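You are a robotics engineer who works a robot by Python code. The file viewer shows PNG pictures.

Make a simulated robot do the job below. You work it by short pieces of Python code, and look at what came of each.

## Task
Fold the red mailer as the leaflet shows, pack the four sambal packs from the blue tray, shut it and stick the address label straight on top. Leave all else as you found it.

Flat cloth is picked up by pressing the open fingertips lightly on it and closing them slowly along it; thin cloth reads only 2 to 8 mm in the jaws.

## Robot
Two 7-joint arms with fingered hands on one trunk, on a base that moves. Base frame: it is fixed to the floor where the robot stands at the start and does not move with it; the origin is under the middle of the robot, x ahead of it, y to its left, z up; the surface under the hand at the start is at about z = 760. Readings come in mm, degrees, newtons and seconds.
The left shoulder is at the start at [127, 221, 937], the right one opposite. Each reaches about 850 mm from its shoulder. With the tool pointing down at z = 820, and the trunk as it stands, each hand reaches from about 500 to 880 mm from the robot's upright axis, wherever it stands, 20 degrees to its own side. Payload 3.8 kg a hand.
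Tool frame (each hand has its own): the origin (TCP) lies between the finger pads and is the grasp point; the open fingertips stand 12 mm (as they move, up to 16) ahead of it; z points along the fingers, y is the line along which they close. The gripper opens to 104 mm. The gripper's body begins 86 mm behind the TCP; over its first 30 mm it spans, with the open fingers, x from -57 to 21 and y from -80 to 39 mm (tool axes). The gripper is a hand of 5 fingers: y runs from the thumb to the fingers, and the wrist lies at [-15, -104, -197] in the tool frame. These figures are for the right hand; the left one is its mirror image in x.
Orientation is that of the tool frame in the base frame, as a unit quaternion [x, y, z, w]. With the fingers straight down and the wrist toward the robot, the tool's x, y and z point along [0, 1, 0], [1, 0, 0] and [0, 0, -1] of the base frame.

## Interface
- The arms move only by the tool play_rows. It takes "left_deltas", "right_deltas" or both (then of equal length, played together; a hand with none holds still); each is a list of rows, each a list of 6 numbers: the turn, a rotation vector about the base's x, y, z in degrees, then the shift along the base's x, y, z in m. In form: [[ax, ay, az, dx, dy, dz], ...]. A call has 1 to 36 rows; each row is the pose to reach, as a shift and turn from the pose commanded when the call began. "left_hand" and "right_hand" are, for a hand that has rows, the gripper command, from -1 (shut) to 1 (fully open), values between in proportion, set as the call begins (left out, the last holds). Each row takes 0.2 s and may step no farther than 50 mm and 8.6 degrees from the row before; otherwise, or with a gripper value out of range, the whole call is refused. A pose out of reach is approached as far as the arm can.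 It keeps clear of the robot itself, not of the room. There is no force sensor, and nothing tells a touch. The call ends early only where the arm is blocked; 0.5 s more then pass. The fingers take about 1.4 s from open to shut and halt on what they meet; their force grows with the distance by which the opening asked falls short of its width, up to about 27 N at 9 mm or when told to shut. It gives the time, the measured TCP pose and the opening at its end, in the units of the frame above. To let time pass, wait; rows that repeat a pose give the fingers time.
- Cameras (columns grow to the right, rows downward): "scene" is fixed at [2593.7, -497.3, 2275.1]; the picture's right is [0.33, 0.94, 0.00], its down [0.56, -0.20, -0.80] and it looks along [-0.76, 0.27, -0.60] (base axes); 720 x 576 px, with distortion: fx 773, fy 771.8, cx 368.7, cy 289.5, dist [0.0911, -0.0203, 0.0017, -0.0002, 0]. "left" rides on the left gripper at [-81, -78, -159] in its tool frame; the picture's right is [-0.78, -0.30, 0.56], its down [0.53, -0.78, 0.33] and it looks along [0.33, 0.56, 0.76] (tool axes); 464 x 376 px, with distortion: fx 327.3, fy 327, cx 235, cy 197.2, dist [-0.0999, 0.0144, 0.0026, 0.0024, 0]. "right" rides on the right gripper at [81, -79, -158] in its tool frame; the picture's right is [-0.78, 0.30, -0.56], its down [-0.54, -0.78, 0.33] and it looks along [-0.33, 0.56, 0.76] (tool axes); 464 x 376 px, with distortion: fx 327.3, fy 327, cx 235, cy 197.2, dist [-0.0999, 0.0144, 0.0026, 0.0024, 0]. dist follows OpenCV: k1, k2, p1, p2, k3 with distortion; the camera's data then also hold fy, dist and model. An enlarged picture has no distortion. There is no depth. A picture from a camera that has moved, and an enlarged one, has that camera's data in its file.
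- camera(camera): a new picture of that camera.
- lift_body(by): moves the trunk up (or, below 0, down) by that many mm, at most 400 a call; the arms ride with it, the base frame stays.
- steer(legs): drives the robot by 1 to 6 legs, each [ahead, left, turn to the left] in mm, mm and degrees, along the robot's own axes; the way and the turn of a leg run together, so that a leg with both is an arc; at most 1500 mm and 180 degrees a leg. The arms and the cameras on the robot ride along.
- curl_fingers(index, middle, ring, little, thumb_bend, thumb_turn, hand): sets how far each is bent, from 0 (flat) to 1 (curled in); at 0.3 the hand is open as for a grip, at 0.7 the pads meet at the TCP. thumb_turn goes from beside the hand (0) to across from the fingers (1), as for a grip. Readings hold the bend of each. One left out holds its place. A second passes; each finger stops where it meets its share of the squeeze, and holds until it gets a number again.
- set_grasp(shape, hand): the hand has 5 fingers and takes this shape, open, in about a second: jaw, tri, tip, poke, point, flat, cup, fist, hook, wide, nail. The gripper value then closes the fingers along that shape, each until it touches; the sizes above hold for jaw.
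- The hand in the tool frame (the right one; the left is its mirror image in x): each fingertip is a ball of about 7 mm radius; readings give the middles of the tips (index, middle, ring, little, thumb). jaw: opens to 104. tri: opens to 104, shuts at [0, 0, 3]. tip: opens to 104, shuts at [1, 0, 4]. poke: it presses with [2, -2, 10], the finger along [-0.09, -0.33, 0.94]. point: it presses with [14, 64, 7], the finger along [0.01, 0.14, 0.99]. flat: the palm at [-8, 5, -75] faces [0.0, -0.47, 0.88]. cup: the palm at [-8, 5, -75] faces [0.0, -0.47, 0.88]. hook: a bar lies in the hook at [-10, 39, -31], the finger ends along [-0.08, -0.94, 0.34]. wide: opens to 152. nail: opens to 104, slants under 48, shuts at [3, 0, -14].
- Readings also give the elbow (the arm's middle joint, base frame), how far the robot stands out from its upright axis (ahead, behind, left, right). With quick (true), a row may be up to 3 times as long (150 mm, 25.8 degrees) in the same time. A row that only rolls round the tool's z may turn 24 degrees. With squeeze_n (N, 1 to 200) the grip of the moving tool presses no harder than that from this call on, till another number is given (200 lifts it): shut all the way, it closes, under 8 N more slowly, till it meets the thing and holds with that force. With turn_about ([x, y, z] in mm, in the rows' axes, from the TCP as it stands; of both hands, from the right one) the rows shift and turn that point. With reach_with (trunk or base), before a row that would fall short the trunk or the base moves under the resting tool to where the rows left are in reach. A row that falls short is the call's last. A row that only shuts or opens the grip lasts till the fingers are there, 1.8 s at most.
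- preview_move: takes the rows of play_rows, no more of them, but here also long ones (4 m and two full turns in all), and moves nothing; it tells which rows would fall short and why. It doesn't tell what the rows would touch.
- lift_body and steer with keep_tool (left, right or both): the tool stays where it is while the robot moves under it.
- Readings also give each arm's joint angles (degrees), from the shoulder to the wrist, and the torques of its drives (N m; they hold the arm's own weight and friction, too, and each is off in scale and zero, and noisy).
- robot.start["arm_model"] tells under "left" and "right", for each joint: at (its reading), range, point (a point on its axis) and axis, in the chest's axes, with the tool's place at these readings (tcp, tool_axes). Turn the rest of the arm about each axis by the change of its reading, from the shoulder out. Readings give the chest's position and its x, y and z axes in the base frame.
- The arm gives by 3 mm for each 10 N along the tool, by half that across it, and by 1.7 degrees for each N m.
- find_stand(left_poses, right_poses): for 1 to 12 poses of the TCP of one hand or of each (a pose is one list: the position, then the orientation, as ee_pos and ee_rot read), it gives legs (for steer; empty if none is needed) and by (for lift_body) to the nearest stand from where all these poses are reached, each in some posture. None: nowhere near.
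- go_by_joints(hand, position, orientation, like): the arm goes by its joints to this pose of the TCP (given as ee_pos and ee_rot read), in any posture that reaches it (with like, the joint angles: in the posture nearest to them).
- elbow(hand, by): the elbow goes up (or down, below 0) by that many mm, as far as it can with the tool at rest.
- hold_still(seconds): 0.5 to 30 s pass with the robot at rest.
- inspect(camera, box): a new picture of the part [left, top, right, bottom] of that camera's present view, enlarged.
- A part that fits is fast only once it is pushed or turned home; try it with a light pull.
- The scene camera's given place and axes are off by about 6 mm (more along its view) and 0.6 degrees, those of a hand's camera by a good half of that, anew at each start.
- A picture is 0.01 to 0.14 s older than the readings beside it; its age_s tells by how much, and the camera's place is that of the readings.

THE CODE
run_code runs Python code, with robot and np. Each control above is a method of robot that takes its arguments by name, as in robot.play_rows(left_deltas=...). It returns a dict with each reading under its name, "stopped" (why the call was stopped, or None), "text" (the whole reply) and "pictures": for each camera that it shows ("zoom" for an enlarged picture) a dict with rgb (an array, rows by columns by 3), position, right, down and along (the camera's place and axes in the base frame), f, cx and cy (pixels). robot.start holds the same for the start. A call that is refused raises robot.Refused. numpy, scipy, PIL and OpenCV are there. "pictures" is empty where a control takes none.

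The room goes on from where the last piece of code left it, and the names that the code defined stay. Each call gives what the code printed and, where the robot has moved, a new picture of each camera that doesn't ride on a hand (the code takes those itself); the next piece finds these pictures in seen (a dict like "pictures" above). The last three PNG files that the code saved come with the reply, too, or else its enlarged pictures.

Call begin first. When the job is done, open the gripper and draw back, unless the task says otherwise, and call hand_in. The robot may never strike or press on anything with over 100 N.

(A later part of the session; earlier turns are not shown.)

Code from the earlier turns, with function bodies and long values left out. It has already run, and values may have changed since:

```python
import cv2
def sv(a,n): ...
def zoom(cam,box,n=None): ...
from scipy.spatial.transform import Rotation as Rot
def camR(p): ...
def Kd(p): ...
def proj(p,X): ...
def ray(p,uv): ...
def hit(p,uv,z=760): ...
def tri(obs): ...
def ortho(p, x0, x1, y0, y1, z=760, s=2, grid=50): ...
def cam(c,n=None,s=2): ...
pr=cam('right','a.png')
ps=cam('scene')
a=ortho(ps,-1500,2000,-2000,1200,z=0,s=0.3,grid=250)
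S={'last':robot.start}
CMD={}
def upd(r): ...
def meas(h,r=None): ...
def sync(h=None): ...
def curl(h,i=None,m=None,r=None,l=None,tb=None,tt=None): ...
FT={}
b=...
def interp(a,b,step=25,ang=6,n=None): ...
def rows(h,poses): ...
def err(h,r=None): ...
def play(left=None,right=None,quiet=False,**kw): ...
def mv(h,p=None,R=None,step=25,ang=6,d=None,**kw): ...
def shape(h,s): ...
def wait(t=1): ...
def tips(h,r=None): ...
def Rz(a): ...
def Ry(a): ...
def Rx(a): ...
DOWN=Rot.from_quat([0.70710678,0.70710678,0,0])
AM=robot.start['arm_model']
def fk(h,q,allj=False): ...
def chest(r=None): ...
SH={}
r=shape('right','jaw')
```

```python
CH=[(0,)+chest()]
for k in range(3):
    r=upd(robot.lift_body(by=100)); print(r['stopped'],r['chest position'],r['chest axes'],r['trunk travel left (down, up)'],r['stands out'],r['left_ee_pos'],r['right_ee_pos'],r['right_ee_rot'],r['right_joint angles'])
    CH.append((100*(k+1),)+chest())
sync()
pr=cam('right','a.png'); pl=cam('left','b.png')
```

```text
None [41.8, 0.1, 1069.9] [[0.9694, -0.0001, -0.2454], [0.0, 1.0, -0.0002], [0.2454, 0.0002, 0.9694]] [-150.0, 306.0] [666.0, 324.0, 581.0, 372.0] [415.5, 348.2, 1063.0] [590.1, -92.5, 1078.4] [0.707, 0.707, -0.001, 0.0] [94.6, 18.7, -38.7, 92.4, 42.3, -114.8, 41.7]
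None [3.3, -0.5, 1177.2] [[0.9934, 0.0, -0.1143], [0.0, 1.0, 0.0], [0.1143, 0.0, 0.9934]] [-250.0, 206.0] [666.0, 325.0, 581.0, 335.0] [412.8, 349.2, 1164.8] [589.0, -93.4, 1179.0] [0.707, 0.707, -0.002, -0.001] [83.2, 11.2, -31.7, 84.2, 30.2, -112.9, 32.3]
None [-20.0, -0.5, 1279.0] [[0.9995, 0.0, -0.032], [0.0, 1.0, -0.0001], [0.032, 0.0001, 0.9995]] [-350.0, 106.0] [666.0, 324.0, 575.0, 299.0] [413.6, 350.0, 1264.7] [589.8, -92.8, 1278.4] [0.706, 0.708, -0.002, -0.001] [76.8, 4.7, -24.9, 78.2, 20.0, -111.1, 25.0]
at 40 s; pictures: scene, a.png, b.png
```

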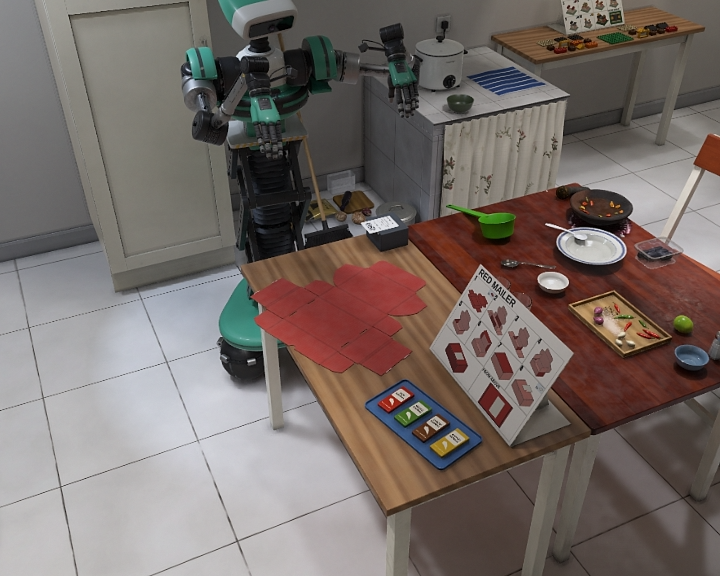

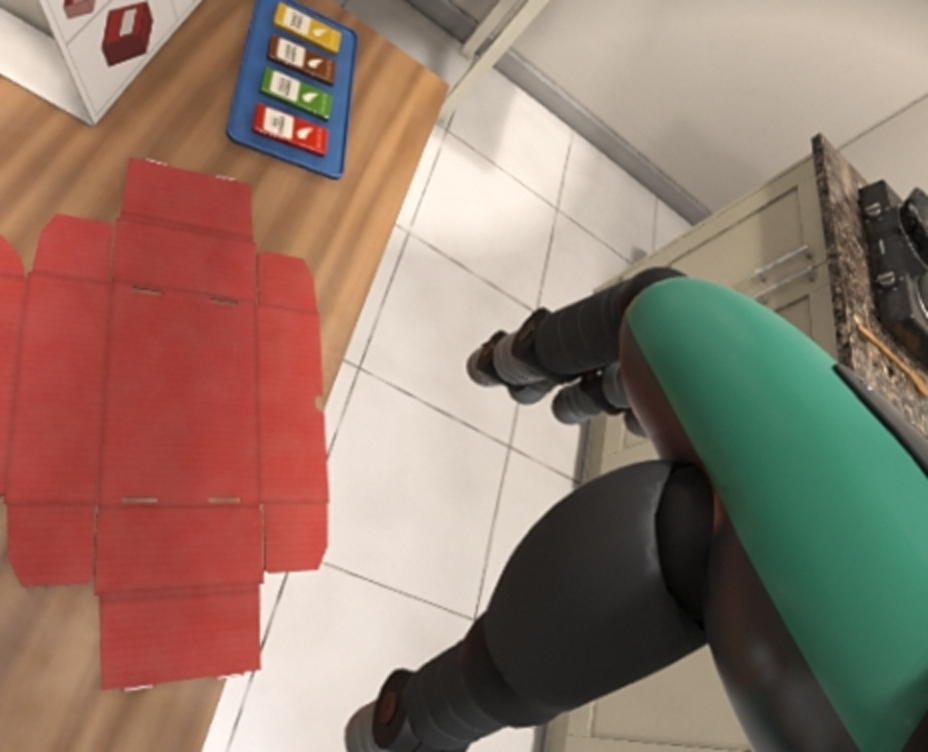

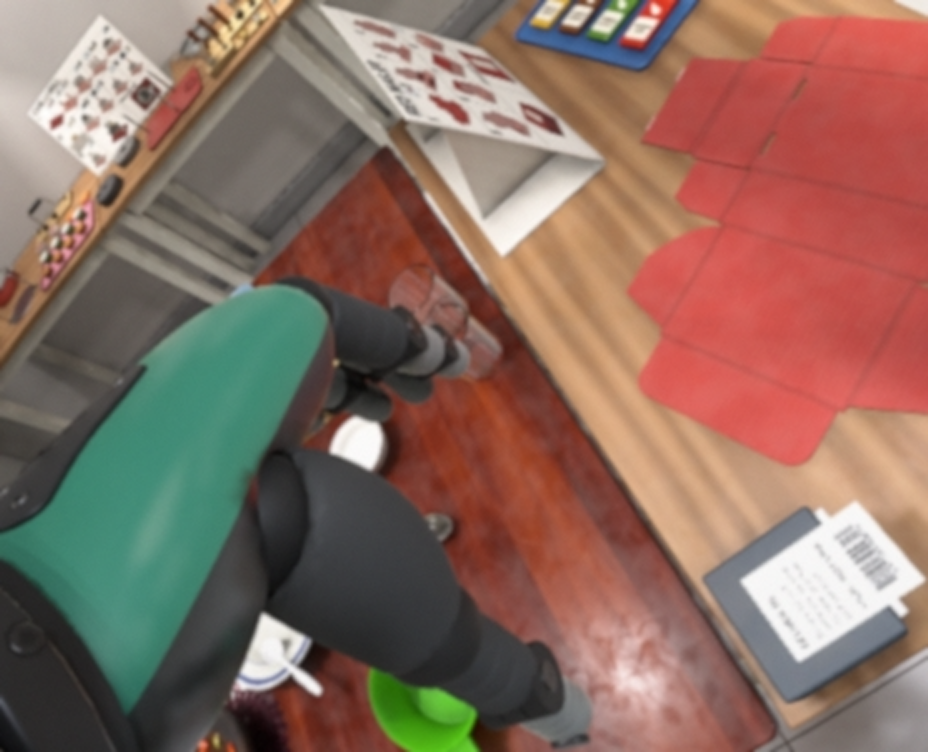

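```python
mv('right',[480,-330,1200],Rz(-60)*DOWN)
pr1=cam('right','a.png')
mv('right',[330,-450,1200],Rz(-100)*DOWN)
pr2=cam('right','b.png')
a=ortho(pr1,-1000,2500,-2000,300,z=0,s=0.25,grid=250);b=ortho(pr2,-1000,2500,-2000,300,z=0,s=0.25,grid=250)
sv(np.hstack([a,b]),'c.png')
```

```text
right [ 479.8 -331.3 1203.1] err [-0.2 -1.3  3.1] [ 0.1 -0.1 -0.3] q [  95.3   60.8  -73.7  107.9   58.8 -115.3   94.1]
STOP None | 
right err [34.4 28.4  2.9] [-0.2 -0.2  9.3]
at 47 s; pictures: scene, a.png, b.png, c.png
```

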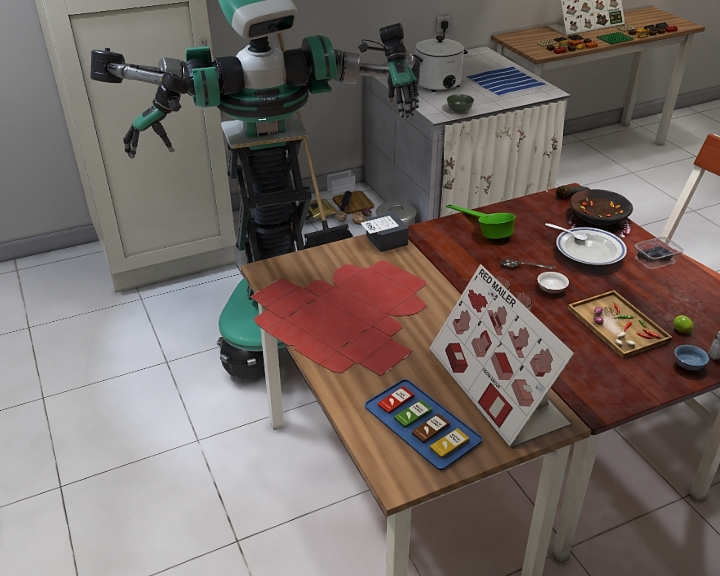

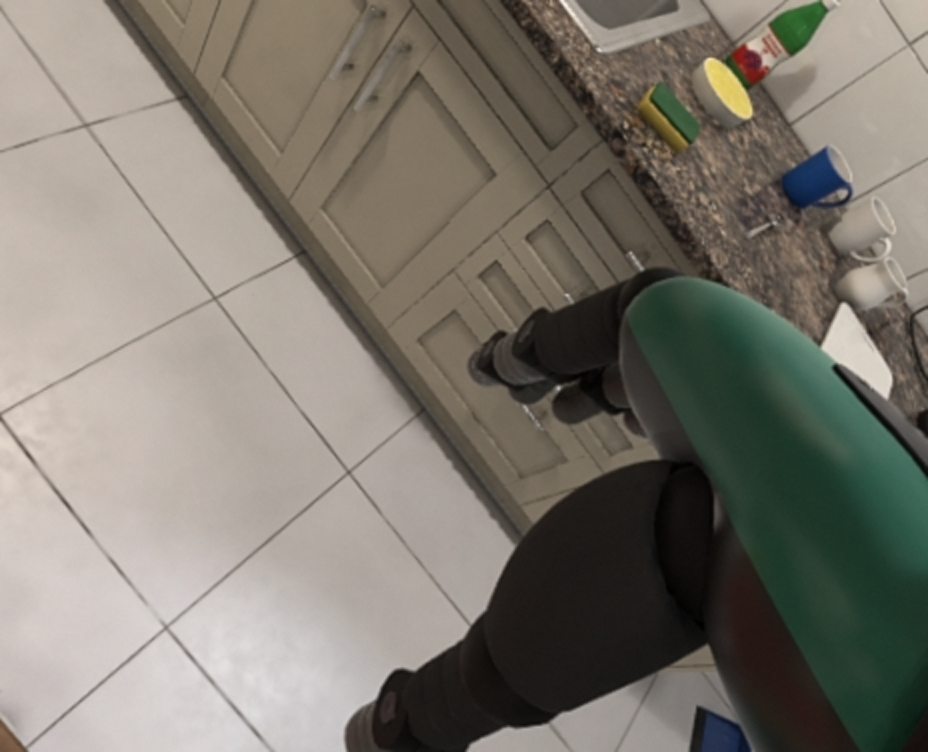

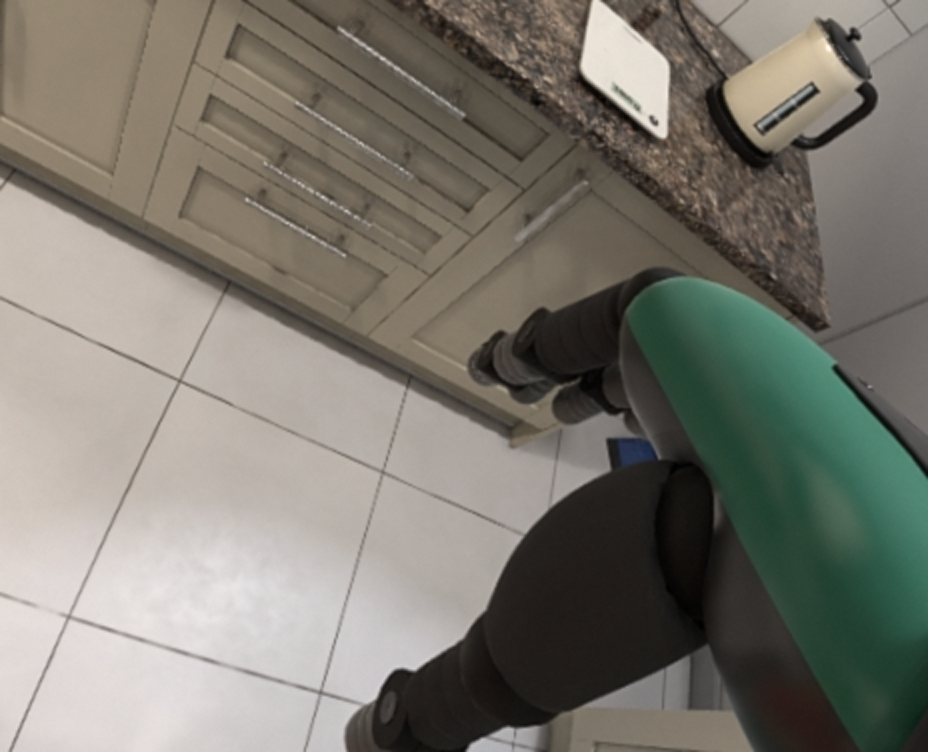

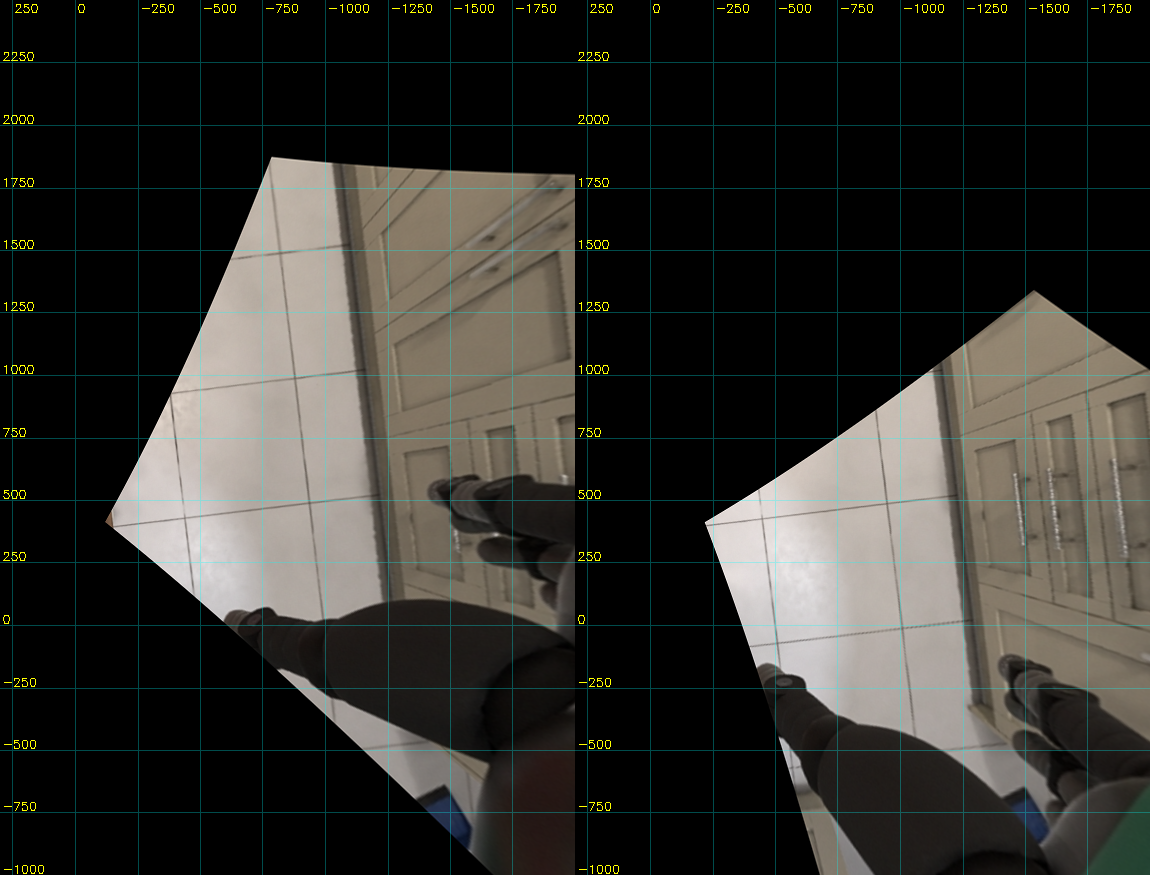

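```python
print(S['last']['text'][-600:])
p,R=meas('right')
def toolview(pz,h='right',plane='x',val=0,s=2.5):
    p,R=meas(h)
    ys=np.arange(130,-170,-1/s); zs=np.arange(-250,40,1/s)
    Y,Z=np.meshgrid(ys,zs)
    X=p+R.apply(np.stack([np.full_like(Y,val),Y,Z],-1).reshape(-1,3))
    uv=proj(pz,X).reshape(Y.shape+(2,)).astype(np.float32)
    im=cv2.remap(pz['rgb'],uv[...,0],uv[...,1],cv2.INTER_CUBIC)
    ov=im.copy()
    for y in range(-150,130,50): c=int((130-y)*s); cv2.line(ov,(c,0),(c,im.shape[0]),(0,255,255),1); cv2.putText(ov,str(y),(c+2,12),0,0.4,(255,0,0),1)
    for z in range(-250,40,50): c=int((z+250)*s); cv2.line(ov,(0,c),(im.shape[1],c),(0,255,255),1); cv2.putText(ov,str(z),(2,c-2),0,0.4,(255,0,0),1)
    return cv2.addWeighted(im,0.5,ov,0.5,0)
# tilt so that the scene camera looks along the tool's x
v=(p-ps['position']); v/=np.linalg.norm(v)
xt=-v; zt_=np.array([0,0,-1.]); zt_-=xt*(zt_@xt); zt_/=np.linalg.norm(zt_); yt=np.cross(zt_,xt)
Rv=Rot.from_matrix(np.c_[xt,yt,zt_])
print(np.degrees((Rv*R.inv()).as_rotvec()))
print(robot.preview_move(right_deltas=rows('right',[(p+[30,0,0],Rv)]))['text'])
```

```text
6.5, 119.5, 79.3, -115.1, 120.3]
right_joint torques: [6.97, -10.57, 7.59, -3.0, -0.49, -0.49, -0.05]
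right_elbow: [76.5, -493.8, 1369.1]
right hand out of reach, approached as far as the arm can: row 7 (row 7: joint 3, 6 at its end (1 is at the shoulder); short by 21.0 mm and 4.0 degrees)
right joints allow a turn about the tool's z of: [0.0, -220.0]
trunk travel left (down, up): [-350.0, 106.0]
robot x, y, heading: [5.4, -2.7, -0.1]
stands out: [489.0, 324.0, 575.0, 571.0]
chest position: [-21.3, 0.0, 1280.0]
chest axes: [[0.9995, 0.0, -0.0312], [0.0, 1.0, -0.0001], [0.0312, 0.0001, 0.9995]]
[ -0.4 -25.4  -1.2]
every row is in reach
right fingertips at the last pose, as now bent (base frame): [[399.0, -477.0, 1202.0], [384.0, -480.0, 1195.0], [367.0, -480.0, 1191.0], [345.0, -477.0, 1202.0], [397.0, -362.0, 1201.0]]
at 49 s; pictures: scene
```

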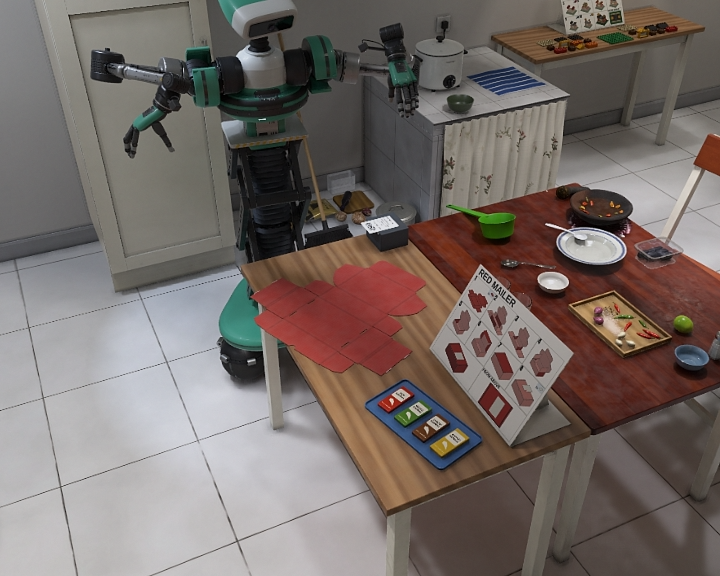

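```python
mv('right',p+[30,0,0],Rv)
def zat(P,half=45,n=None,c='scene',pic=None):
    uv=proj(pic or ps,P); b=[uv[0]-half*1.25,uv[1]-half,uv[0]+half*1.25,uv[1]+half]
    Wd,Hd=(720,576) if c=='scene' else (464,376)
    dx=max(0,-b[0])-max(0,b[2]-Wd); dy=max(0,-b[1])-max(0,b[3]-Hd)
    return zoom(c,[int(b[0]+dx),int(b[1]+dy),int(b[2]+dx),int(b[3]+dy)],n)
def handpic(s=1.6):
    p,R=meas('right'); z=zat(p+R.apply([0,-20,-100]),50); return toolview(z,s=s)
def grip(h,v,n=1,**kw):
    return play(**{h:[CMD[h]]*n,h+'_hand':v},quiet=True,**kw)
ims=[]
ims.append(handpic())
grip('right',-1); ims.append(handpic())
for s in ['nail','poke','point','flat','hook']:
    shape('right',s); wait(1); ims.append(handpic())
    if s=='nail':
        for g in [0,-0.3,-0.5,-0.7,-1]:
            r=grip('right',g); r=wait(.5); print(g,r['right_gripper_width'],r['right_fingertips'][0],r['right_fingertips'][4])
            if g in(-0.5,-1): ims.append(handpic())
sv(np.vstack([np.hstack(ims[i*3:i*3+3]) for i in range(3)]),'a.png')
```

```text
right [ 394.1 -422.  1203.4] err [-0.3 -0.4  0.5] [ 0.1  0.  -0. ] q [ 154.3   89.2 -133.7  131.7   57.9 -110.5  130.5]
0 51.5 [-0.3, 32.8, -10.9] [0.6, -34.2, -11.5]
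-0.3 36.5 [1.7, 25.0, -13.8] [1.6, -26.2, -14.1]
-0.5 25.7 [2.3, 20.4, -13.4] [1.7, -21.1, -14.3]
-0.7 15.5 [3.4, 15.1, -13.4] [3.2, -15.4, -14.9]
-1 0.2 [4.8, 2.5, -14.5] [2.1, -5.5, -15.4]
at 79 s; pictures: scene, a.png
```

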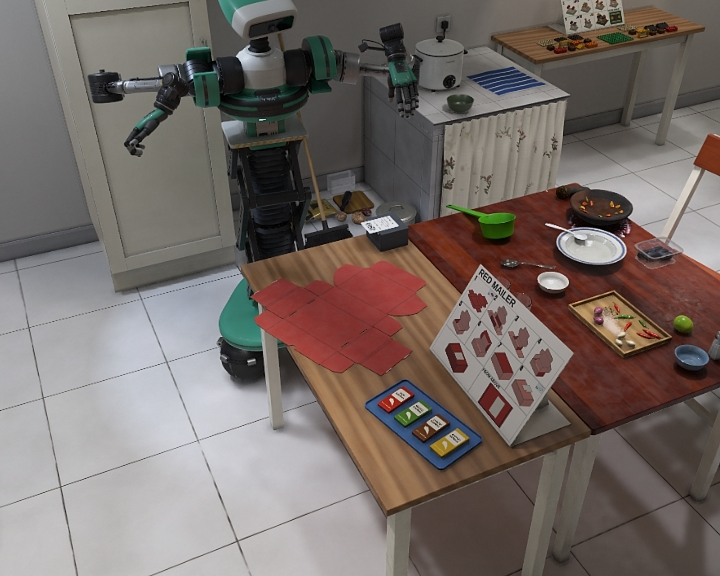

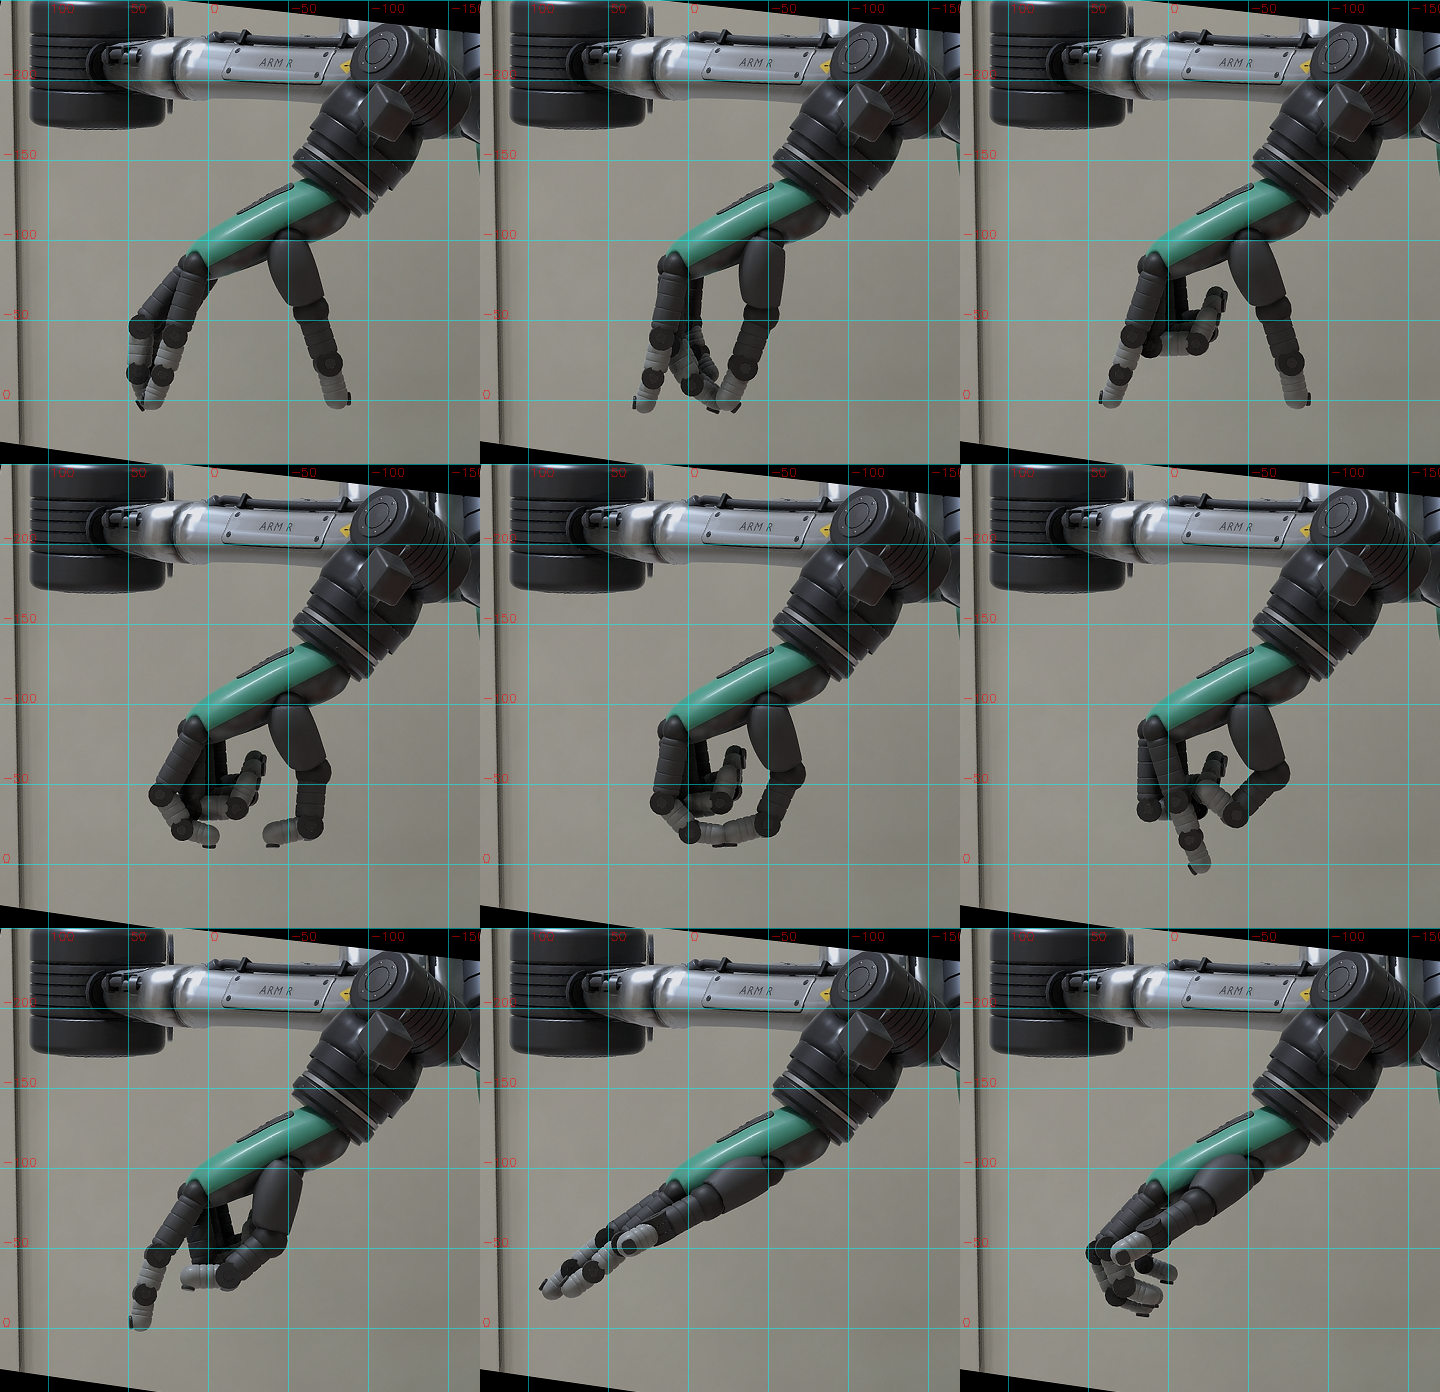

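```python
def play(left=None,right=None,quiet=False,**kw):
    P={k:list(v) for k,v in (('left',left),('right',right)) if v}
    n=max(len(v) for v in P.values())
    for k in P: P[k]+= [P[k][-1]]*(n-len(P[k]))
    for i in range(0,n,36):
        a={k+'_deltas':rows(k,P[k][i:i+36]) for k in P}
        r=upd(robot.play_rows(**a,**kw))
        for k in P: CMD[k]=(np.array(P[k][i:i+36][-1][0],float),P[k][i:i+36][-1][1])
        if r['stopped'] or 'out of reach' in r['text']:
            print('STOP',r['stopped'],'|',[l for l in r['text'].split('\n') if 'reach' in l or 'block' in l])
            for k in P: print(k,'err',*err(k))
            for k in P: sync(k)
            S['ok']=False
            raise RuntimeError('move ended short')
    S['ok']=True
    if not quiet:
        for k in P: print(k,meas(k)[0],'err',*err(k),'q',np.array(r[k+'_joint angles']).round(0))
    return r
shape('right','jaw')
RANGE={h:np.array(AM[h]['range']) for h in AM}
def ik(h,p,R,q0,ch=None,it=60,pref=None,margin=3):
    cp,cR=ch or chest()
    pt=cR.T@(np.array(p)-cp); Rt=cR.T@R.as_matrix()
    q=np.array(q0,float); lo,hi=RANGE[h][:,0]+margin,RANGE[h][:,1]-margin
    for k in range(it):
        pp,RR,pts,axs=fk(h,q,True)
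        e=np.r_[pt-pp,200*cv2.Rodrigues(Rt@RR.T)[0].ravel()]
        if np.linalg.norm(e)<0.3 and k>0: break
        J=np.r_[np.cross(axs,pp-pts).T,200*axs.T]
        w=np.ones(7)
        for _ in range(3):
            Jw=J*w
            dq=np.degrees(w*(Jw.T@np.linalg.solve(Jw@Jw.T+100*np.eye(6),e)))
            bad=((q<=lo+1e-6)&(dq<0))|((q>=hi-1e-6)&(dq>0))
            if not bad.any(): break
            w[bad]=0
        dq*=min(1,25/max(1e-9,np.abs(dq).max()))
        q=np.clip(q+dq,lo,hi)
    pp,RR,pts,axs=fk(h,q,True)
    e=np.linalg.norm(np.r_[pt-pp,200*cv2.Rodrigues(Rt@RR.T)[0].ravel()])
    return q,e,(cR@pts.T).T+cp
Rn=Ry(-25)*DOWN
for h,sg in(('left',1),('right',-1)):
    q,e,pts=ik(h,[480,sg*200,1150],Rn*Rz(0),[40,25,-sg*-20,90,0,-80,0]); print(q,e,pts[3])
r=upd(robot.go_by_joints(hand='right',position=[480,-200,1150],orientation=list(Rn.as_quat()),like=[40,25,-20,90,0,-80,0])); print(r['stopped'],r['right_joint angles'],r['right_elbow'])
r=upd(robot.go_by_joints(hand='left',position=[480,200,1150],orientation=list(Rn.as_quat()),like=[40,25,20,90,0,-80,0])); print(r['text'])
sync()
```

```text
[ 17.5   3.3  -1.9 137.3   1.  -90.9   3.7] 0.12678861638733738 [ 126.6  235.8 1006.6]
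[ 19.   20.1  -7.1 137.3   8.9 -89.7  19.3] 0.0035867951352587303 [ 128.7 -319.1 1024.7]
None [38.8, 62.6, -33.3, 137.2, 26.9, -76.5, 57.8] [127.0, -472.2, 1173.1]
time_s: 85.5
left_ee_pos: [478.6, 199.3, 1149.3]
left_ee_rot: [0.691, 0.69, 0.152, 0.153]
left_gripper_width: 103.8
left_shape: jaw
left_bend: [0.3, 0.3, 0.3, 0.3, 0.3, 0.97]
left_fingertips: [[-5.8, 58.4, 3.6], [11.5, 58.6, 4.1], [28.0, 60.0, 0.6], [43.3, 56.8, -19.5], [0.1, -59.1, 2.0]]
left_joint angles: [38.4, 62.4, -32.9, 137.3, 27.0, -76.5, 57.6]
left_joint torques: [7.8, 7.27, 5.15, 2.53, -1.0, 0.51, -0.11]
left_elbow: [127.9, 473.5, 1173.2]
right_ee_pos: [480.3, -199.5, 1148.8]
right_ee_rot: [0.69, 0.691, 0.153, 0.154]
right_gripper_width: 94.3
right_shape: jaw
right_bend: [0.31, 0.3, 0.3, 0.31, 0.35, 0.97]
right_fingertips: [[6.6, 58.8, 1.3], [-10.6, 59.8, 5.0], [-28.0, 60.0, 0.3], [-43.0, 55.8, -19.7], [-0.1, -59.3, 1.6]]
right_joint angles: [38.8, 62.6, -33.4, 137.2, 26.8, -76.4, 57.9]
right_joint torques: [9.4, 3.64, 7.39, 1.1, -0.77, 0.51, -0.04]
right_elbow: [129.0, -472.5, 1179.1]
trunk travel left (down, up): [-350.0, 106.0]
robot x, y, heading: [5.4, -2.7, -0.1]
stands out: [546.0, 325.0, 548.0, 548.0]
chest position: [-21.3, 1.4, 1280.6]
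chest axes: [[0.9995, 0.0, -0.0307], [0.0, 1.0, -0.0002], [0.0307, 0.0002, 0.9995]]
at 86 s; pictures: scene
```

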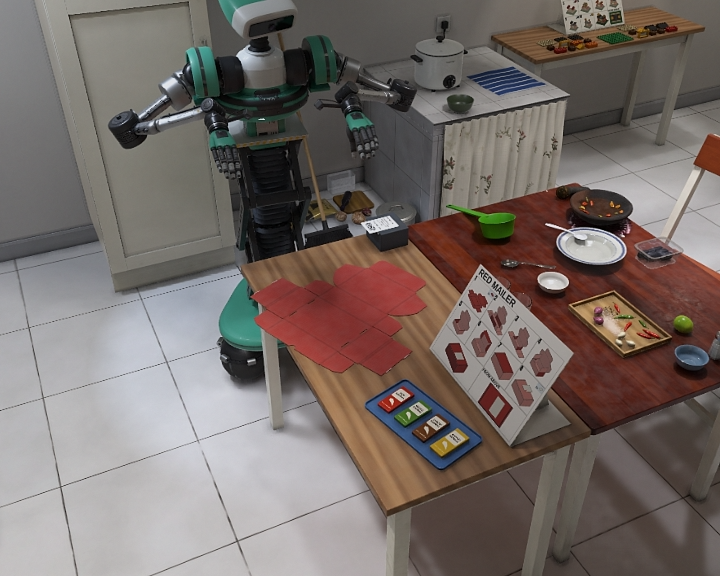

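```python
CAL=[]
def snap(h):
    r=robot.camera(camera=h); p=r['pictures'][h]; 
    CAL.append((h,p,meas(h) if h!='scene' else None)); return p
play(left=interp(CMD['left'],([540,230,1080],Ry(-5)*DOWN)),right=interp(CMD['right'],([540,-130,1080],Ry(-5)*DOWN)))
wait(.5); snap('left'); snap('right')
play(left=interp(CMD['left'],([520,200,1180],Rn)),right=interp(CMD['right'],([520,-200,1180],Rn)))
for h in ['left','right']:
    r=upd(robot.elbow(hand=h,by=-150)); print(r[h+'_elbow'],r['stands out'])
r=upd(robot.steer(legs=[[-20,-630,0]])); print(r['stopped'],r['robot x, y, heading'],r['stands out'])
```

```text
left [ 540.7  229.3 1080.8] err [ 0.7 -0.7  0.8] [ 0.2 -0.2  0.2] q [ 47.  51. -38. 111.  41. -80.  41.]
right [ 539.4 -131.2 1082.4] err [-0.6 -1.2  2.4] [0.3 0.1 0. ] q [ 53.  36. -46. 109.  32. -88.  48.]
left [ 519.2  200.2 1182.3] err [-0.8  0.2  2.3] [ 0.1 -0.6  0.1] q [ 48.  56. -35. 128.  30. -79.  51.]
right [ 519.6 -200.1 1182.1] err [-0.4 -0.1  2.1] [0.2 0.3 0.1] q [ 47.  55. -34. 128.  31. -79.  50.]
[178.4, 272.8, 1033.5] [586.0, 324.0, 328.0, 530.0]
[177.6, -255.4, 1035.3] [586.0, 324.0, 331.0, 304.0]
None [-20.0, -617.9, -0.1] [586.0, 322.0, 331.0, 321.0]
at 99 s; pictures: scene
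```

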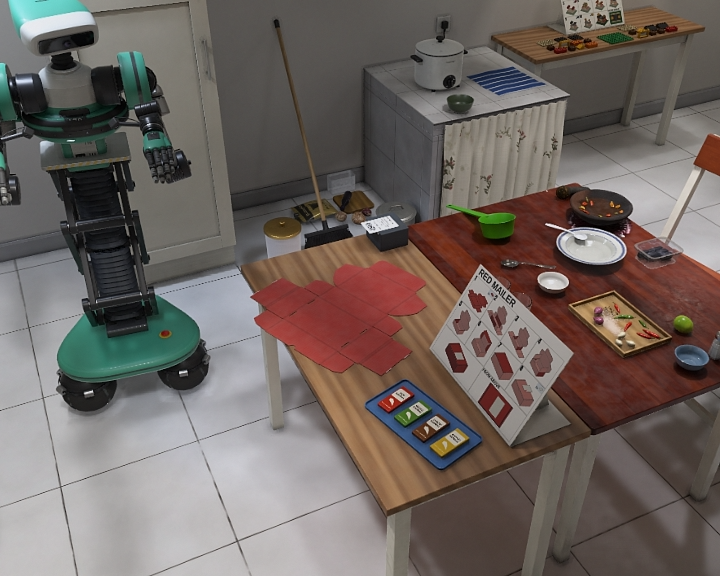

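```python
def base(r=None):
    return np.array((r or S['last'])['robot x, y, heading'],float)
def goto(x,y,hd,**kw):
    b=base(); d=Rz(-b[2]).apply([x-b[0],y-b[1],0]); t=hd-b[2]
    if abs(t)>3: legs=[[0,0,float(t)]]; d=Rz(-hd).apply([x-b[0],y-b[1],0]); legs.append([float(d[0]),float(d[1]),0])
    else: legs=[[float(d[0]),float(d[1]),float(t)]]
    r=upd(robot.steer(legs=legs,**kw)); print('base',r['stopped'],r['robot x, y, heading'],r['stands out']); sync(); return r
r=upd(robot.steer(legs=[[100,-60,0],[0,0,95.6]])); print(r['stopped'],r['robot x, y, heading'],r['stands out'])
goto(840,-622,95.6)
wait(.5); sv(np.hstack([cv2.resize(snap(h)['rgb'],None,fx=1.6,fy=1.6) for h in ['left','right']]),'a.png')
```

```text
None [79.1, -680.9, 95.9] [586.0, 359.0, 348.0, 331.0]
base None [853.5, -619.4, 96.0] [586.0, 358.0, 351.0, 356.0]
at 113 s; pictures: scene, a.png
```

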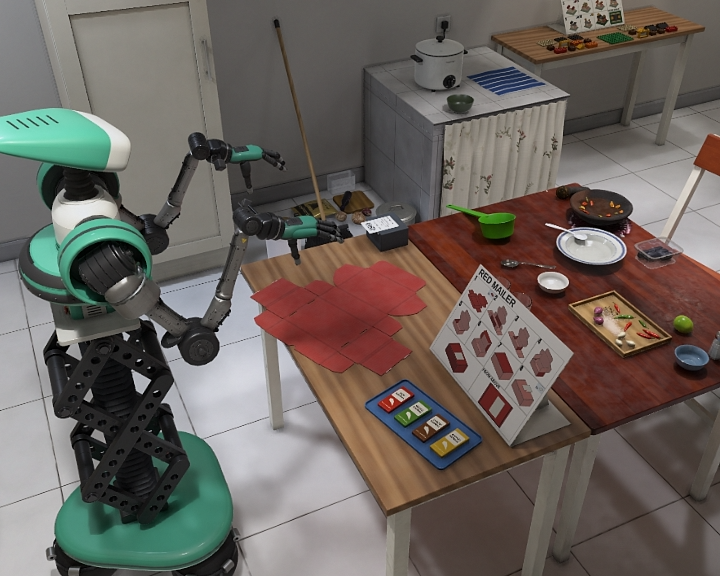

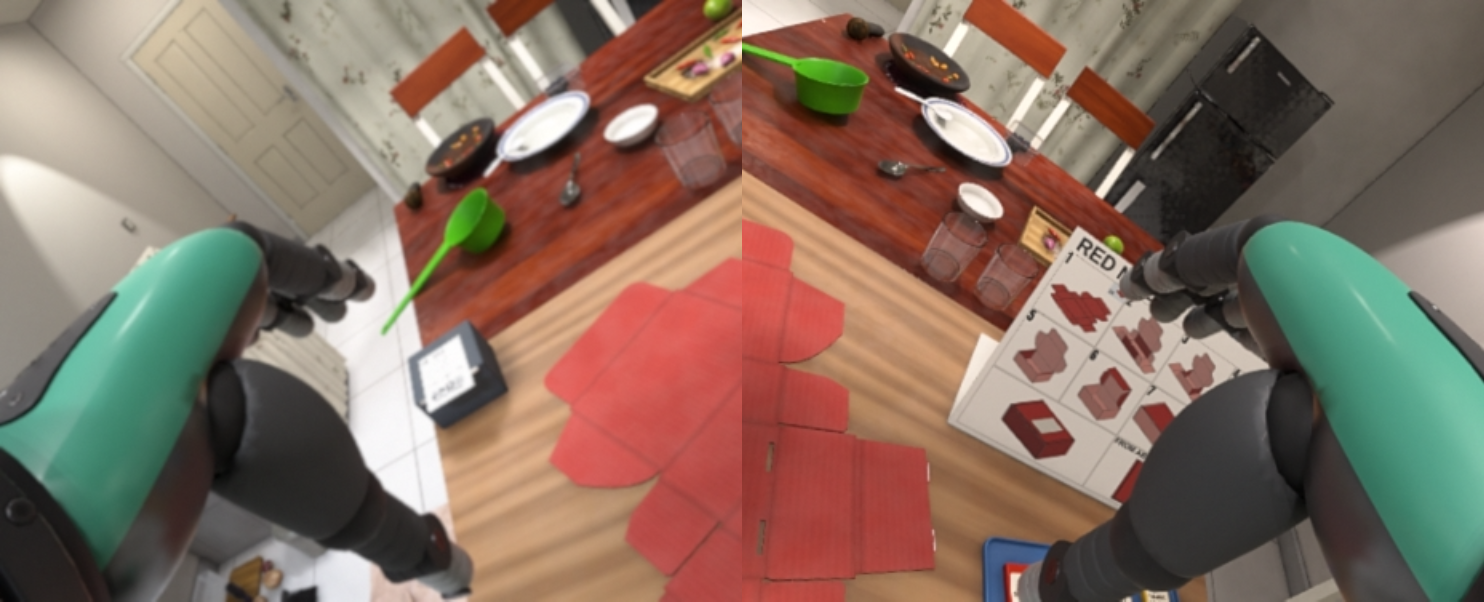

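```python
TO=np.array([395.,-183,760]); TR=Rz(5.6)
def T2B(p): return TO+TR.apply(np.array(p,float))
def B2T(p): return TR.inv().apply(np.array(p,float)-TO)
def ori(yaw=0,pitch=0,roll=0):
    # in table frame: yaw about up (0 = hand points along +V, + = to the left), pitch + lifts the fingers' end, roll about the hand's heading
    return TR*Rz(90+yaw)*Rx(roll)*Ry(-pitch)*DOWN
def P(u,v,w,yaw=0,pitch=0,roll=0): return (T2B([u,v,w]),ori(yaw,pitch,roll))
def go(left=None,right=None,step=30,ang=7,**kw):
    T={k:v for k,v in(('left',left),('right',right)) if v is not None}
    n=max(len(interp(CMD[k],T[k],step,ang)) for k in T)
    return play(**{k:interp(CMD[k],T[k],n=n) for k in T},**kw)
for h in ['left','right']:
    r=upd(robot.elbow(hand=h,by=80))
sync()
print(B2T(CMD['left'][0]),B2T(CMD['right'][0]),B2T([853.5,-619.4,760]))
views=[(P(200,60,300,0,0),P(560,40,300,10,0)),(P(250,20,220,-20,0),P(560,30,220,30,0)),(P(230,130,200,10,0),P(520,100,200,-5,0)),(P(180,40,260,-40,10),P(480,0,260,0,-10))]
ims=[]
for a,b in views:
    go(a,b); wait(.5)
    ims.append(np.hstack([snap(h)['rgb'] for h in ['left','right']]))
sv(np.vstack(ims),'a.png')
```

```text
[206.   39.9 420.3] [608.7  40.9 420.3] [ 413.7 -479.1    0. ]
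left [ 589.1 -104.9 1060. ] err [ 0.9 -1.1  0. ] [-0.   0.1  0.2] q [ 41.  36. -28. 107.  33. -90.  32.]
right [ 947.5  -89.2 1061.3] err [-0.9 -0.7  1.3] [-0.1  0.1 -0.1] q [ 41.  34. -31. 111.  34. -90.  30.]
left [ 642.6 -139.9  980.6] err [ 0.7 -1.2  0.6] [ 0.1  0.1 -0.1] q [ 30.  39. -32. 111.  38. -75.  20.]
right [949.2 -98.4 979.4] err [-0.2  0.1 -0.6] [-0.   0.   0.1] q [ 32.  38. -31. 106.  45. -73.   7.]
left [612.9 -31.2 959. ] err [ 1.7 -0.  -1. ] [ 0.  -0.1 -0.1] q [ 43.  23. -35.  83.  17. -78.  39.]
right [902.2 -32.9 960.4] err [-0.6 -0.2  0.4] [ 0.2  0.2 -0. ] q [ 40.  19. -38.  90.  14. -81.  41.]
left [ 569.7 -125.1 1020.7] err [-0.5  0.5  0.7] [0.4 0.1 0.2] q [ 27.  51. -21. 104.  70. -61. -16.]
right [ 871.6 -136.6 1021.2] err [-1.1 -0.4  1.2] [ 0.1  0.  -0.1] q [  40.   18.  -38.  107.   22. -104.   42.]
at 127 s; pictures: scene, a.png
```

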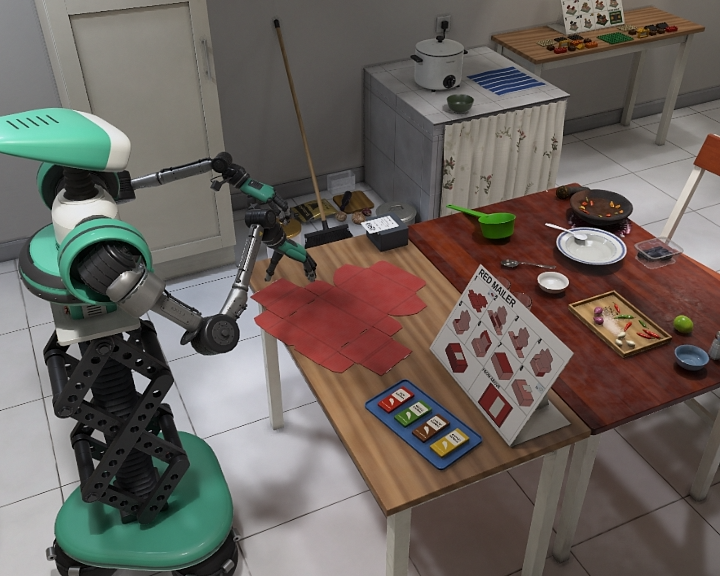

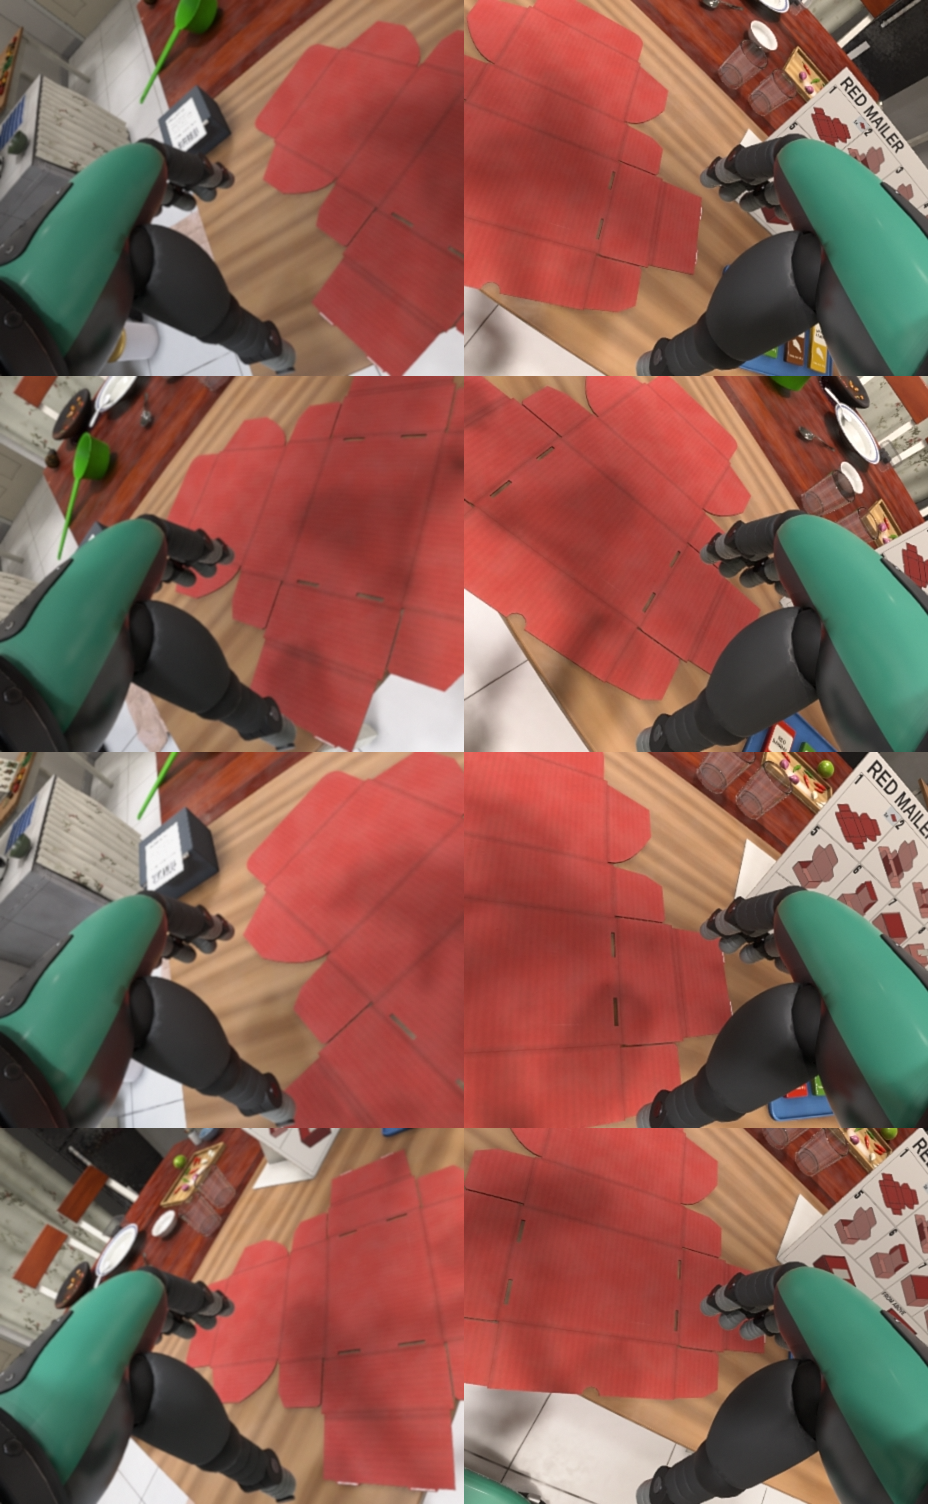

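```python
def plane_view(pics,O,ex,ey,xr,yr,s=2,grid=0,lab=True):
    # picture of plane O+x*ex+y*ey; right=+x, up=+y
    xs=np.arange(xr[0],xr[1],1/s); ys=np.arange(yr[1],yr[0],-1/s)
    X,Y=np.meshgrid(xs,ys); Pn=np.array(O)+X[...,None]*np.array(ex)+Y[...,None]*np.array(ey)
    out=np.zeros(X.shape+(3,),np.uint8)
    for p in (pics if isinstance(pics,list) else [pics]):
        uv=proj(p,Pn).astype(np.float32); im=cv2.remap(p['rgb'],uv[...,0],uv[...,1],cv2.INTER_CUBIC)
        m=(uv[...,0]>1)&(uv[...,1]>1)&(uv[...,0]<p['rgb'].shape[1]-2)&(uv[...,1]<p['rgb'].shape[0]-2)
        out[m]=im[m]
    if grid:
        ov=out.copy()
        for x in np.arange(np.ceil(xr[0]/grid)*grid,xr[1],grid):
            c=int(round((x-xr[0])*s)); cv2.line(ov,(c,0),(c,out.shape[0]),(0,255,255),1)
            for I in (ov,out): cv2.putText(I,str(int(x)),(c+2,12),0,0.4,(255,255,0),1)
        for y in np.arange(np.ceil(yr[0]/grid)*grid,yr[1],grid):
            c=int(round((yr[1]-y)*s)); cv2.line(ov,(0,c),(out.shape[1],c),(0,255,255),1)
            for I in (ov,out): cv2.putText(I,str(int(y)),(2,c-2),0,0.4,(255,255,0),1)
        out=cv2.addWeighted(out,0.75,ov,0.25,0)
    return out
tiles=[zoom('scene',b) for b in [[240,240,440,400],[245,255,365,351],[320,250,440,346],[300,290,420,386]]]
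a0=np.radians(28.4); ex0=np.array([np.cos(a0),np.sin(a0),0]); ey0=np.array([-np.sin(a0),np.cos(a0),0]); O0=np.array([793,6.5,762])
ref=plane_view(tiles,O0,ex0,ey0,(-310,310),(-190,410),s=2)
sv(plane_view(tiles,O0,ex0,ey0,(-310,310),(-190,410),s=2,grid=50),'a.png')
```

```text
at 130 s; pictures: a.png
```

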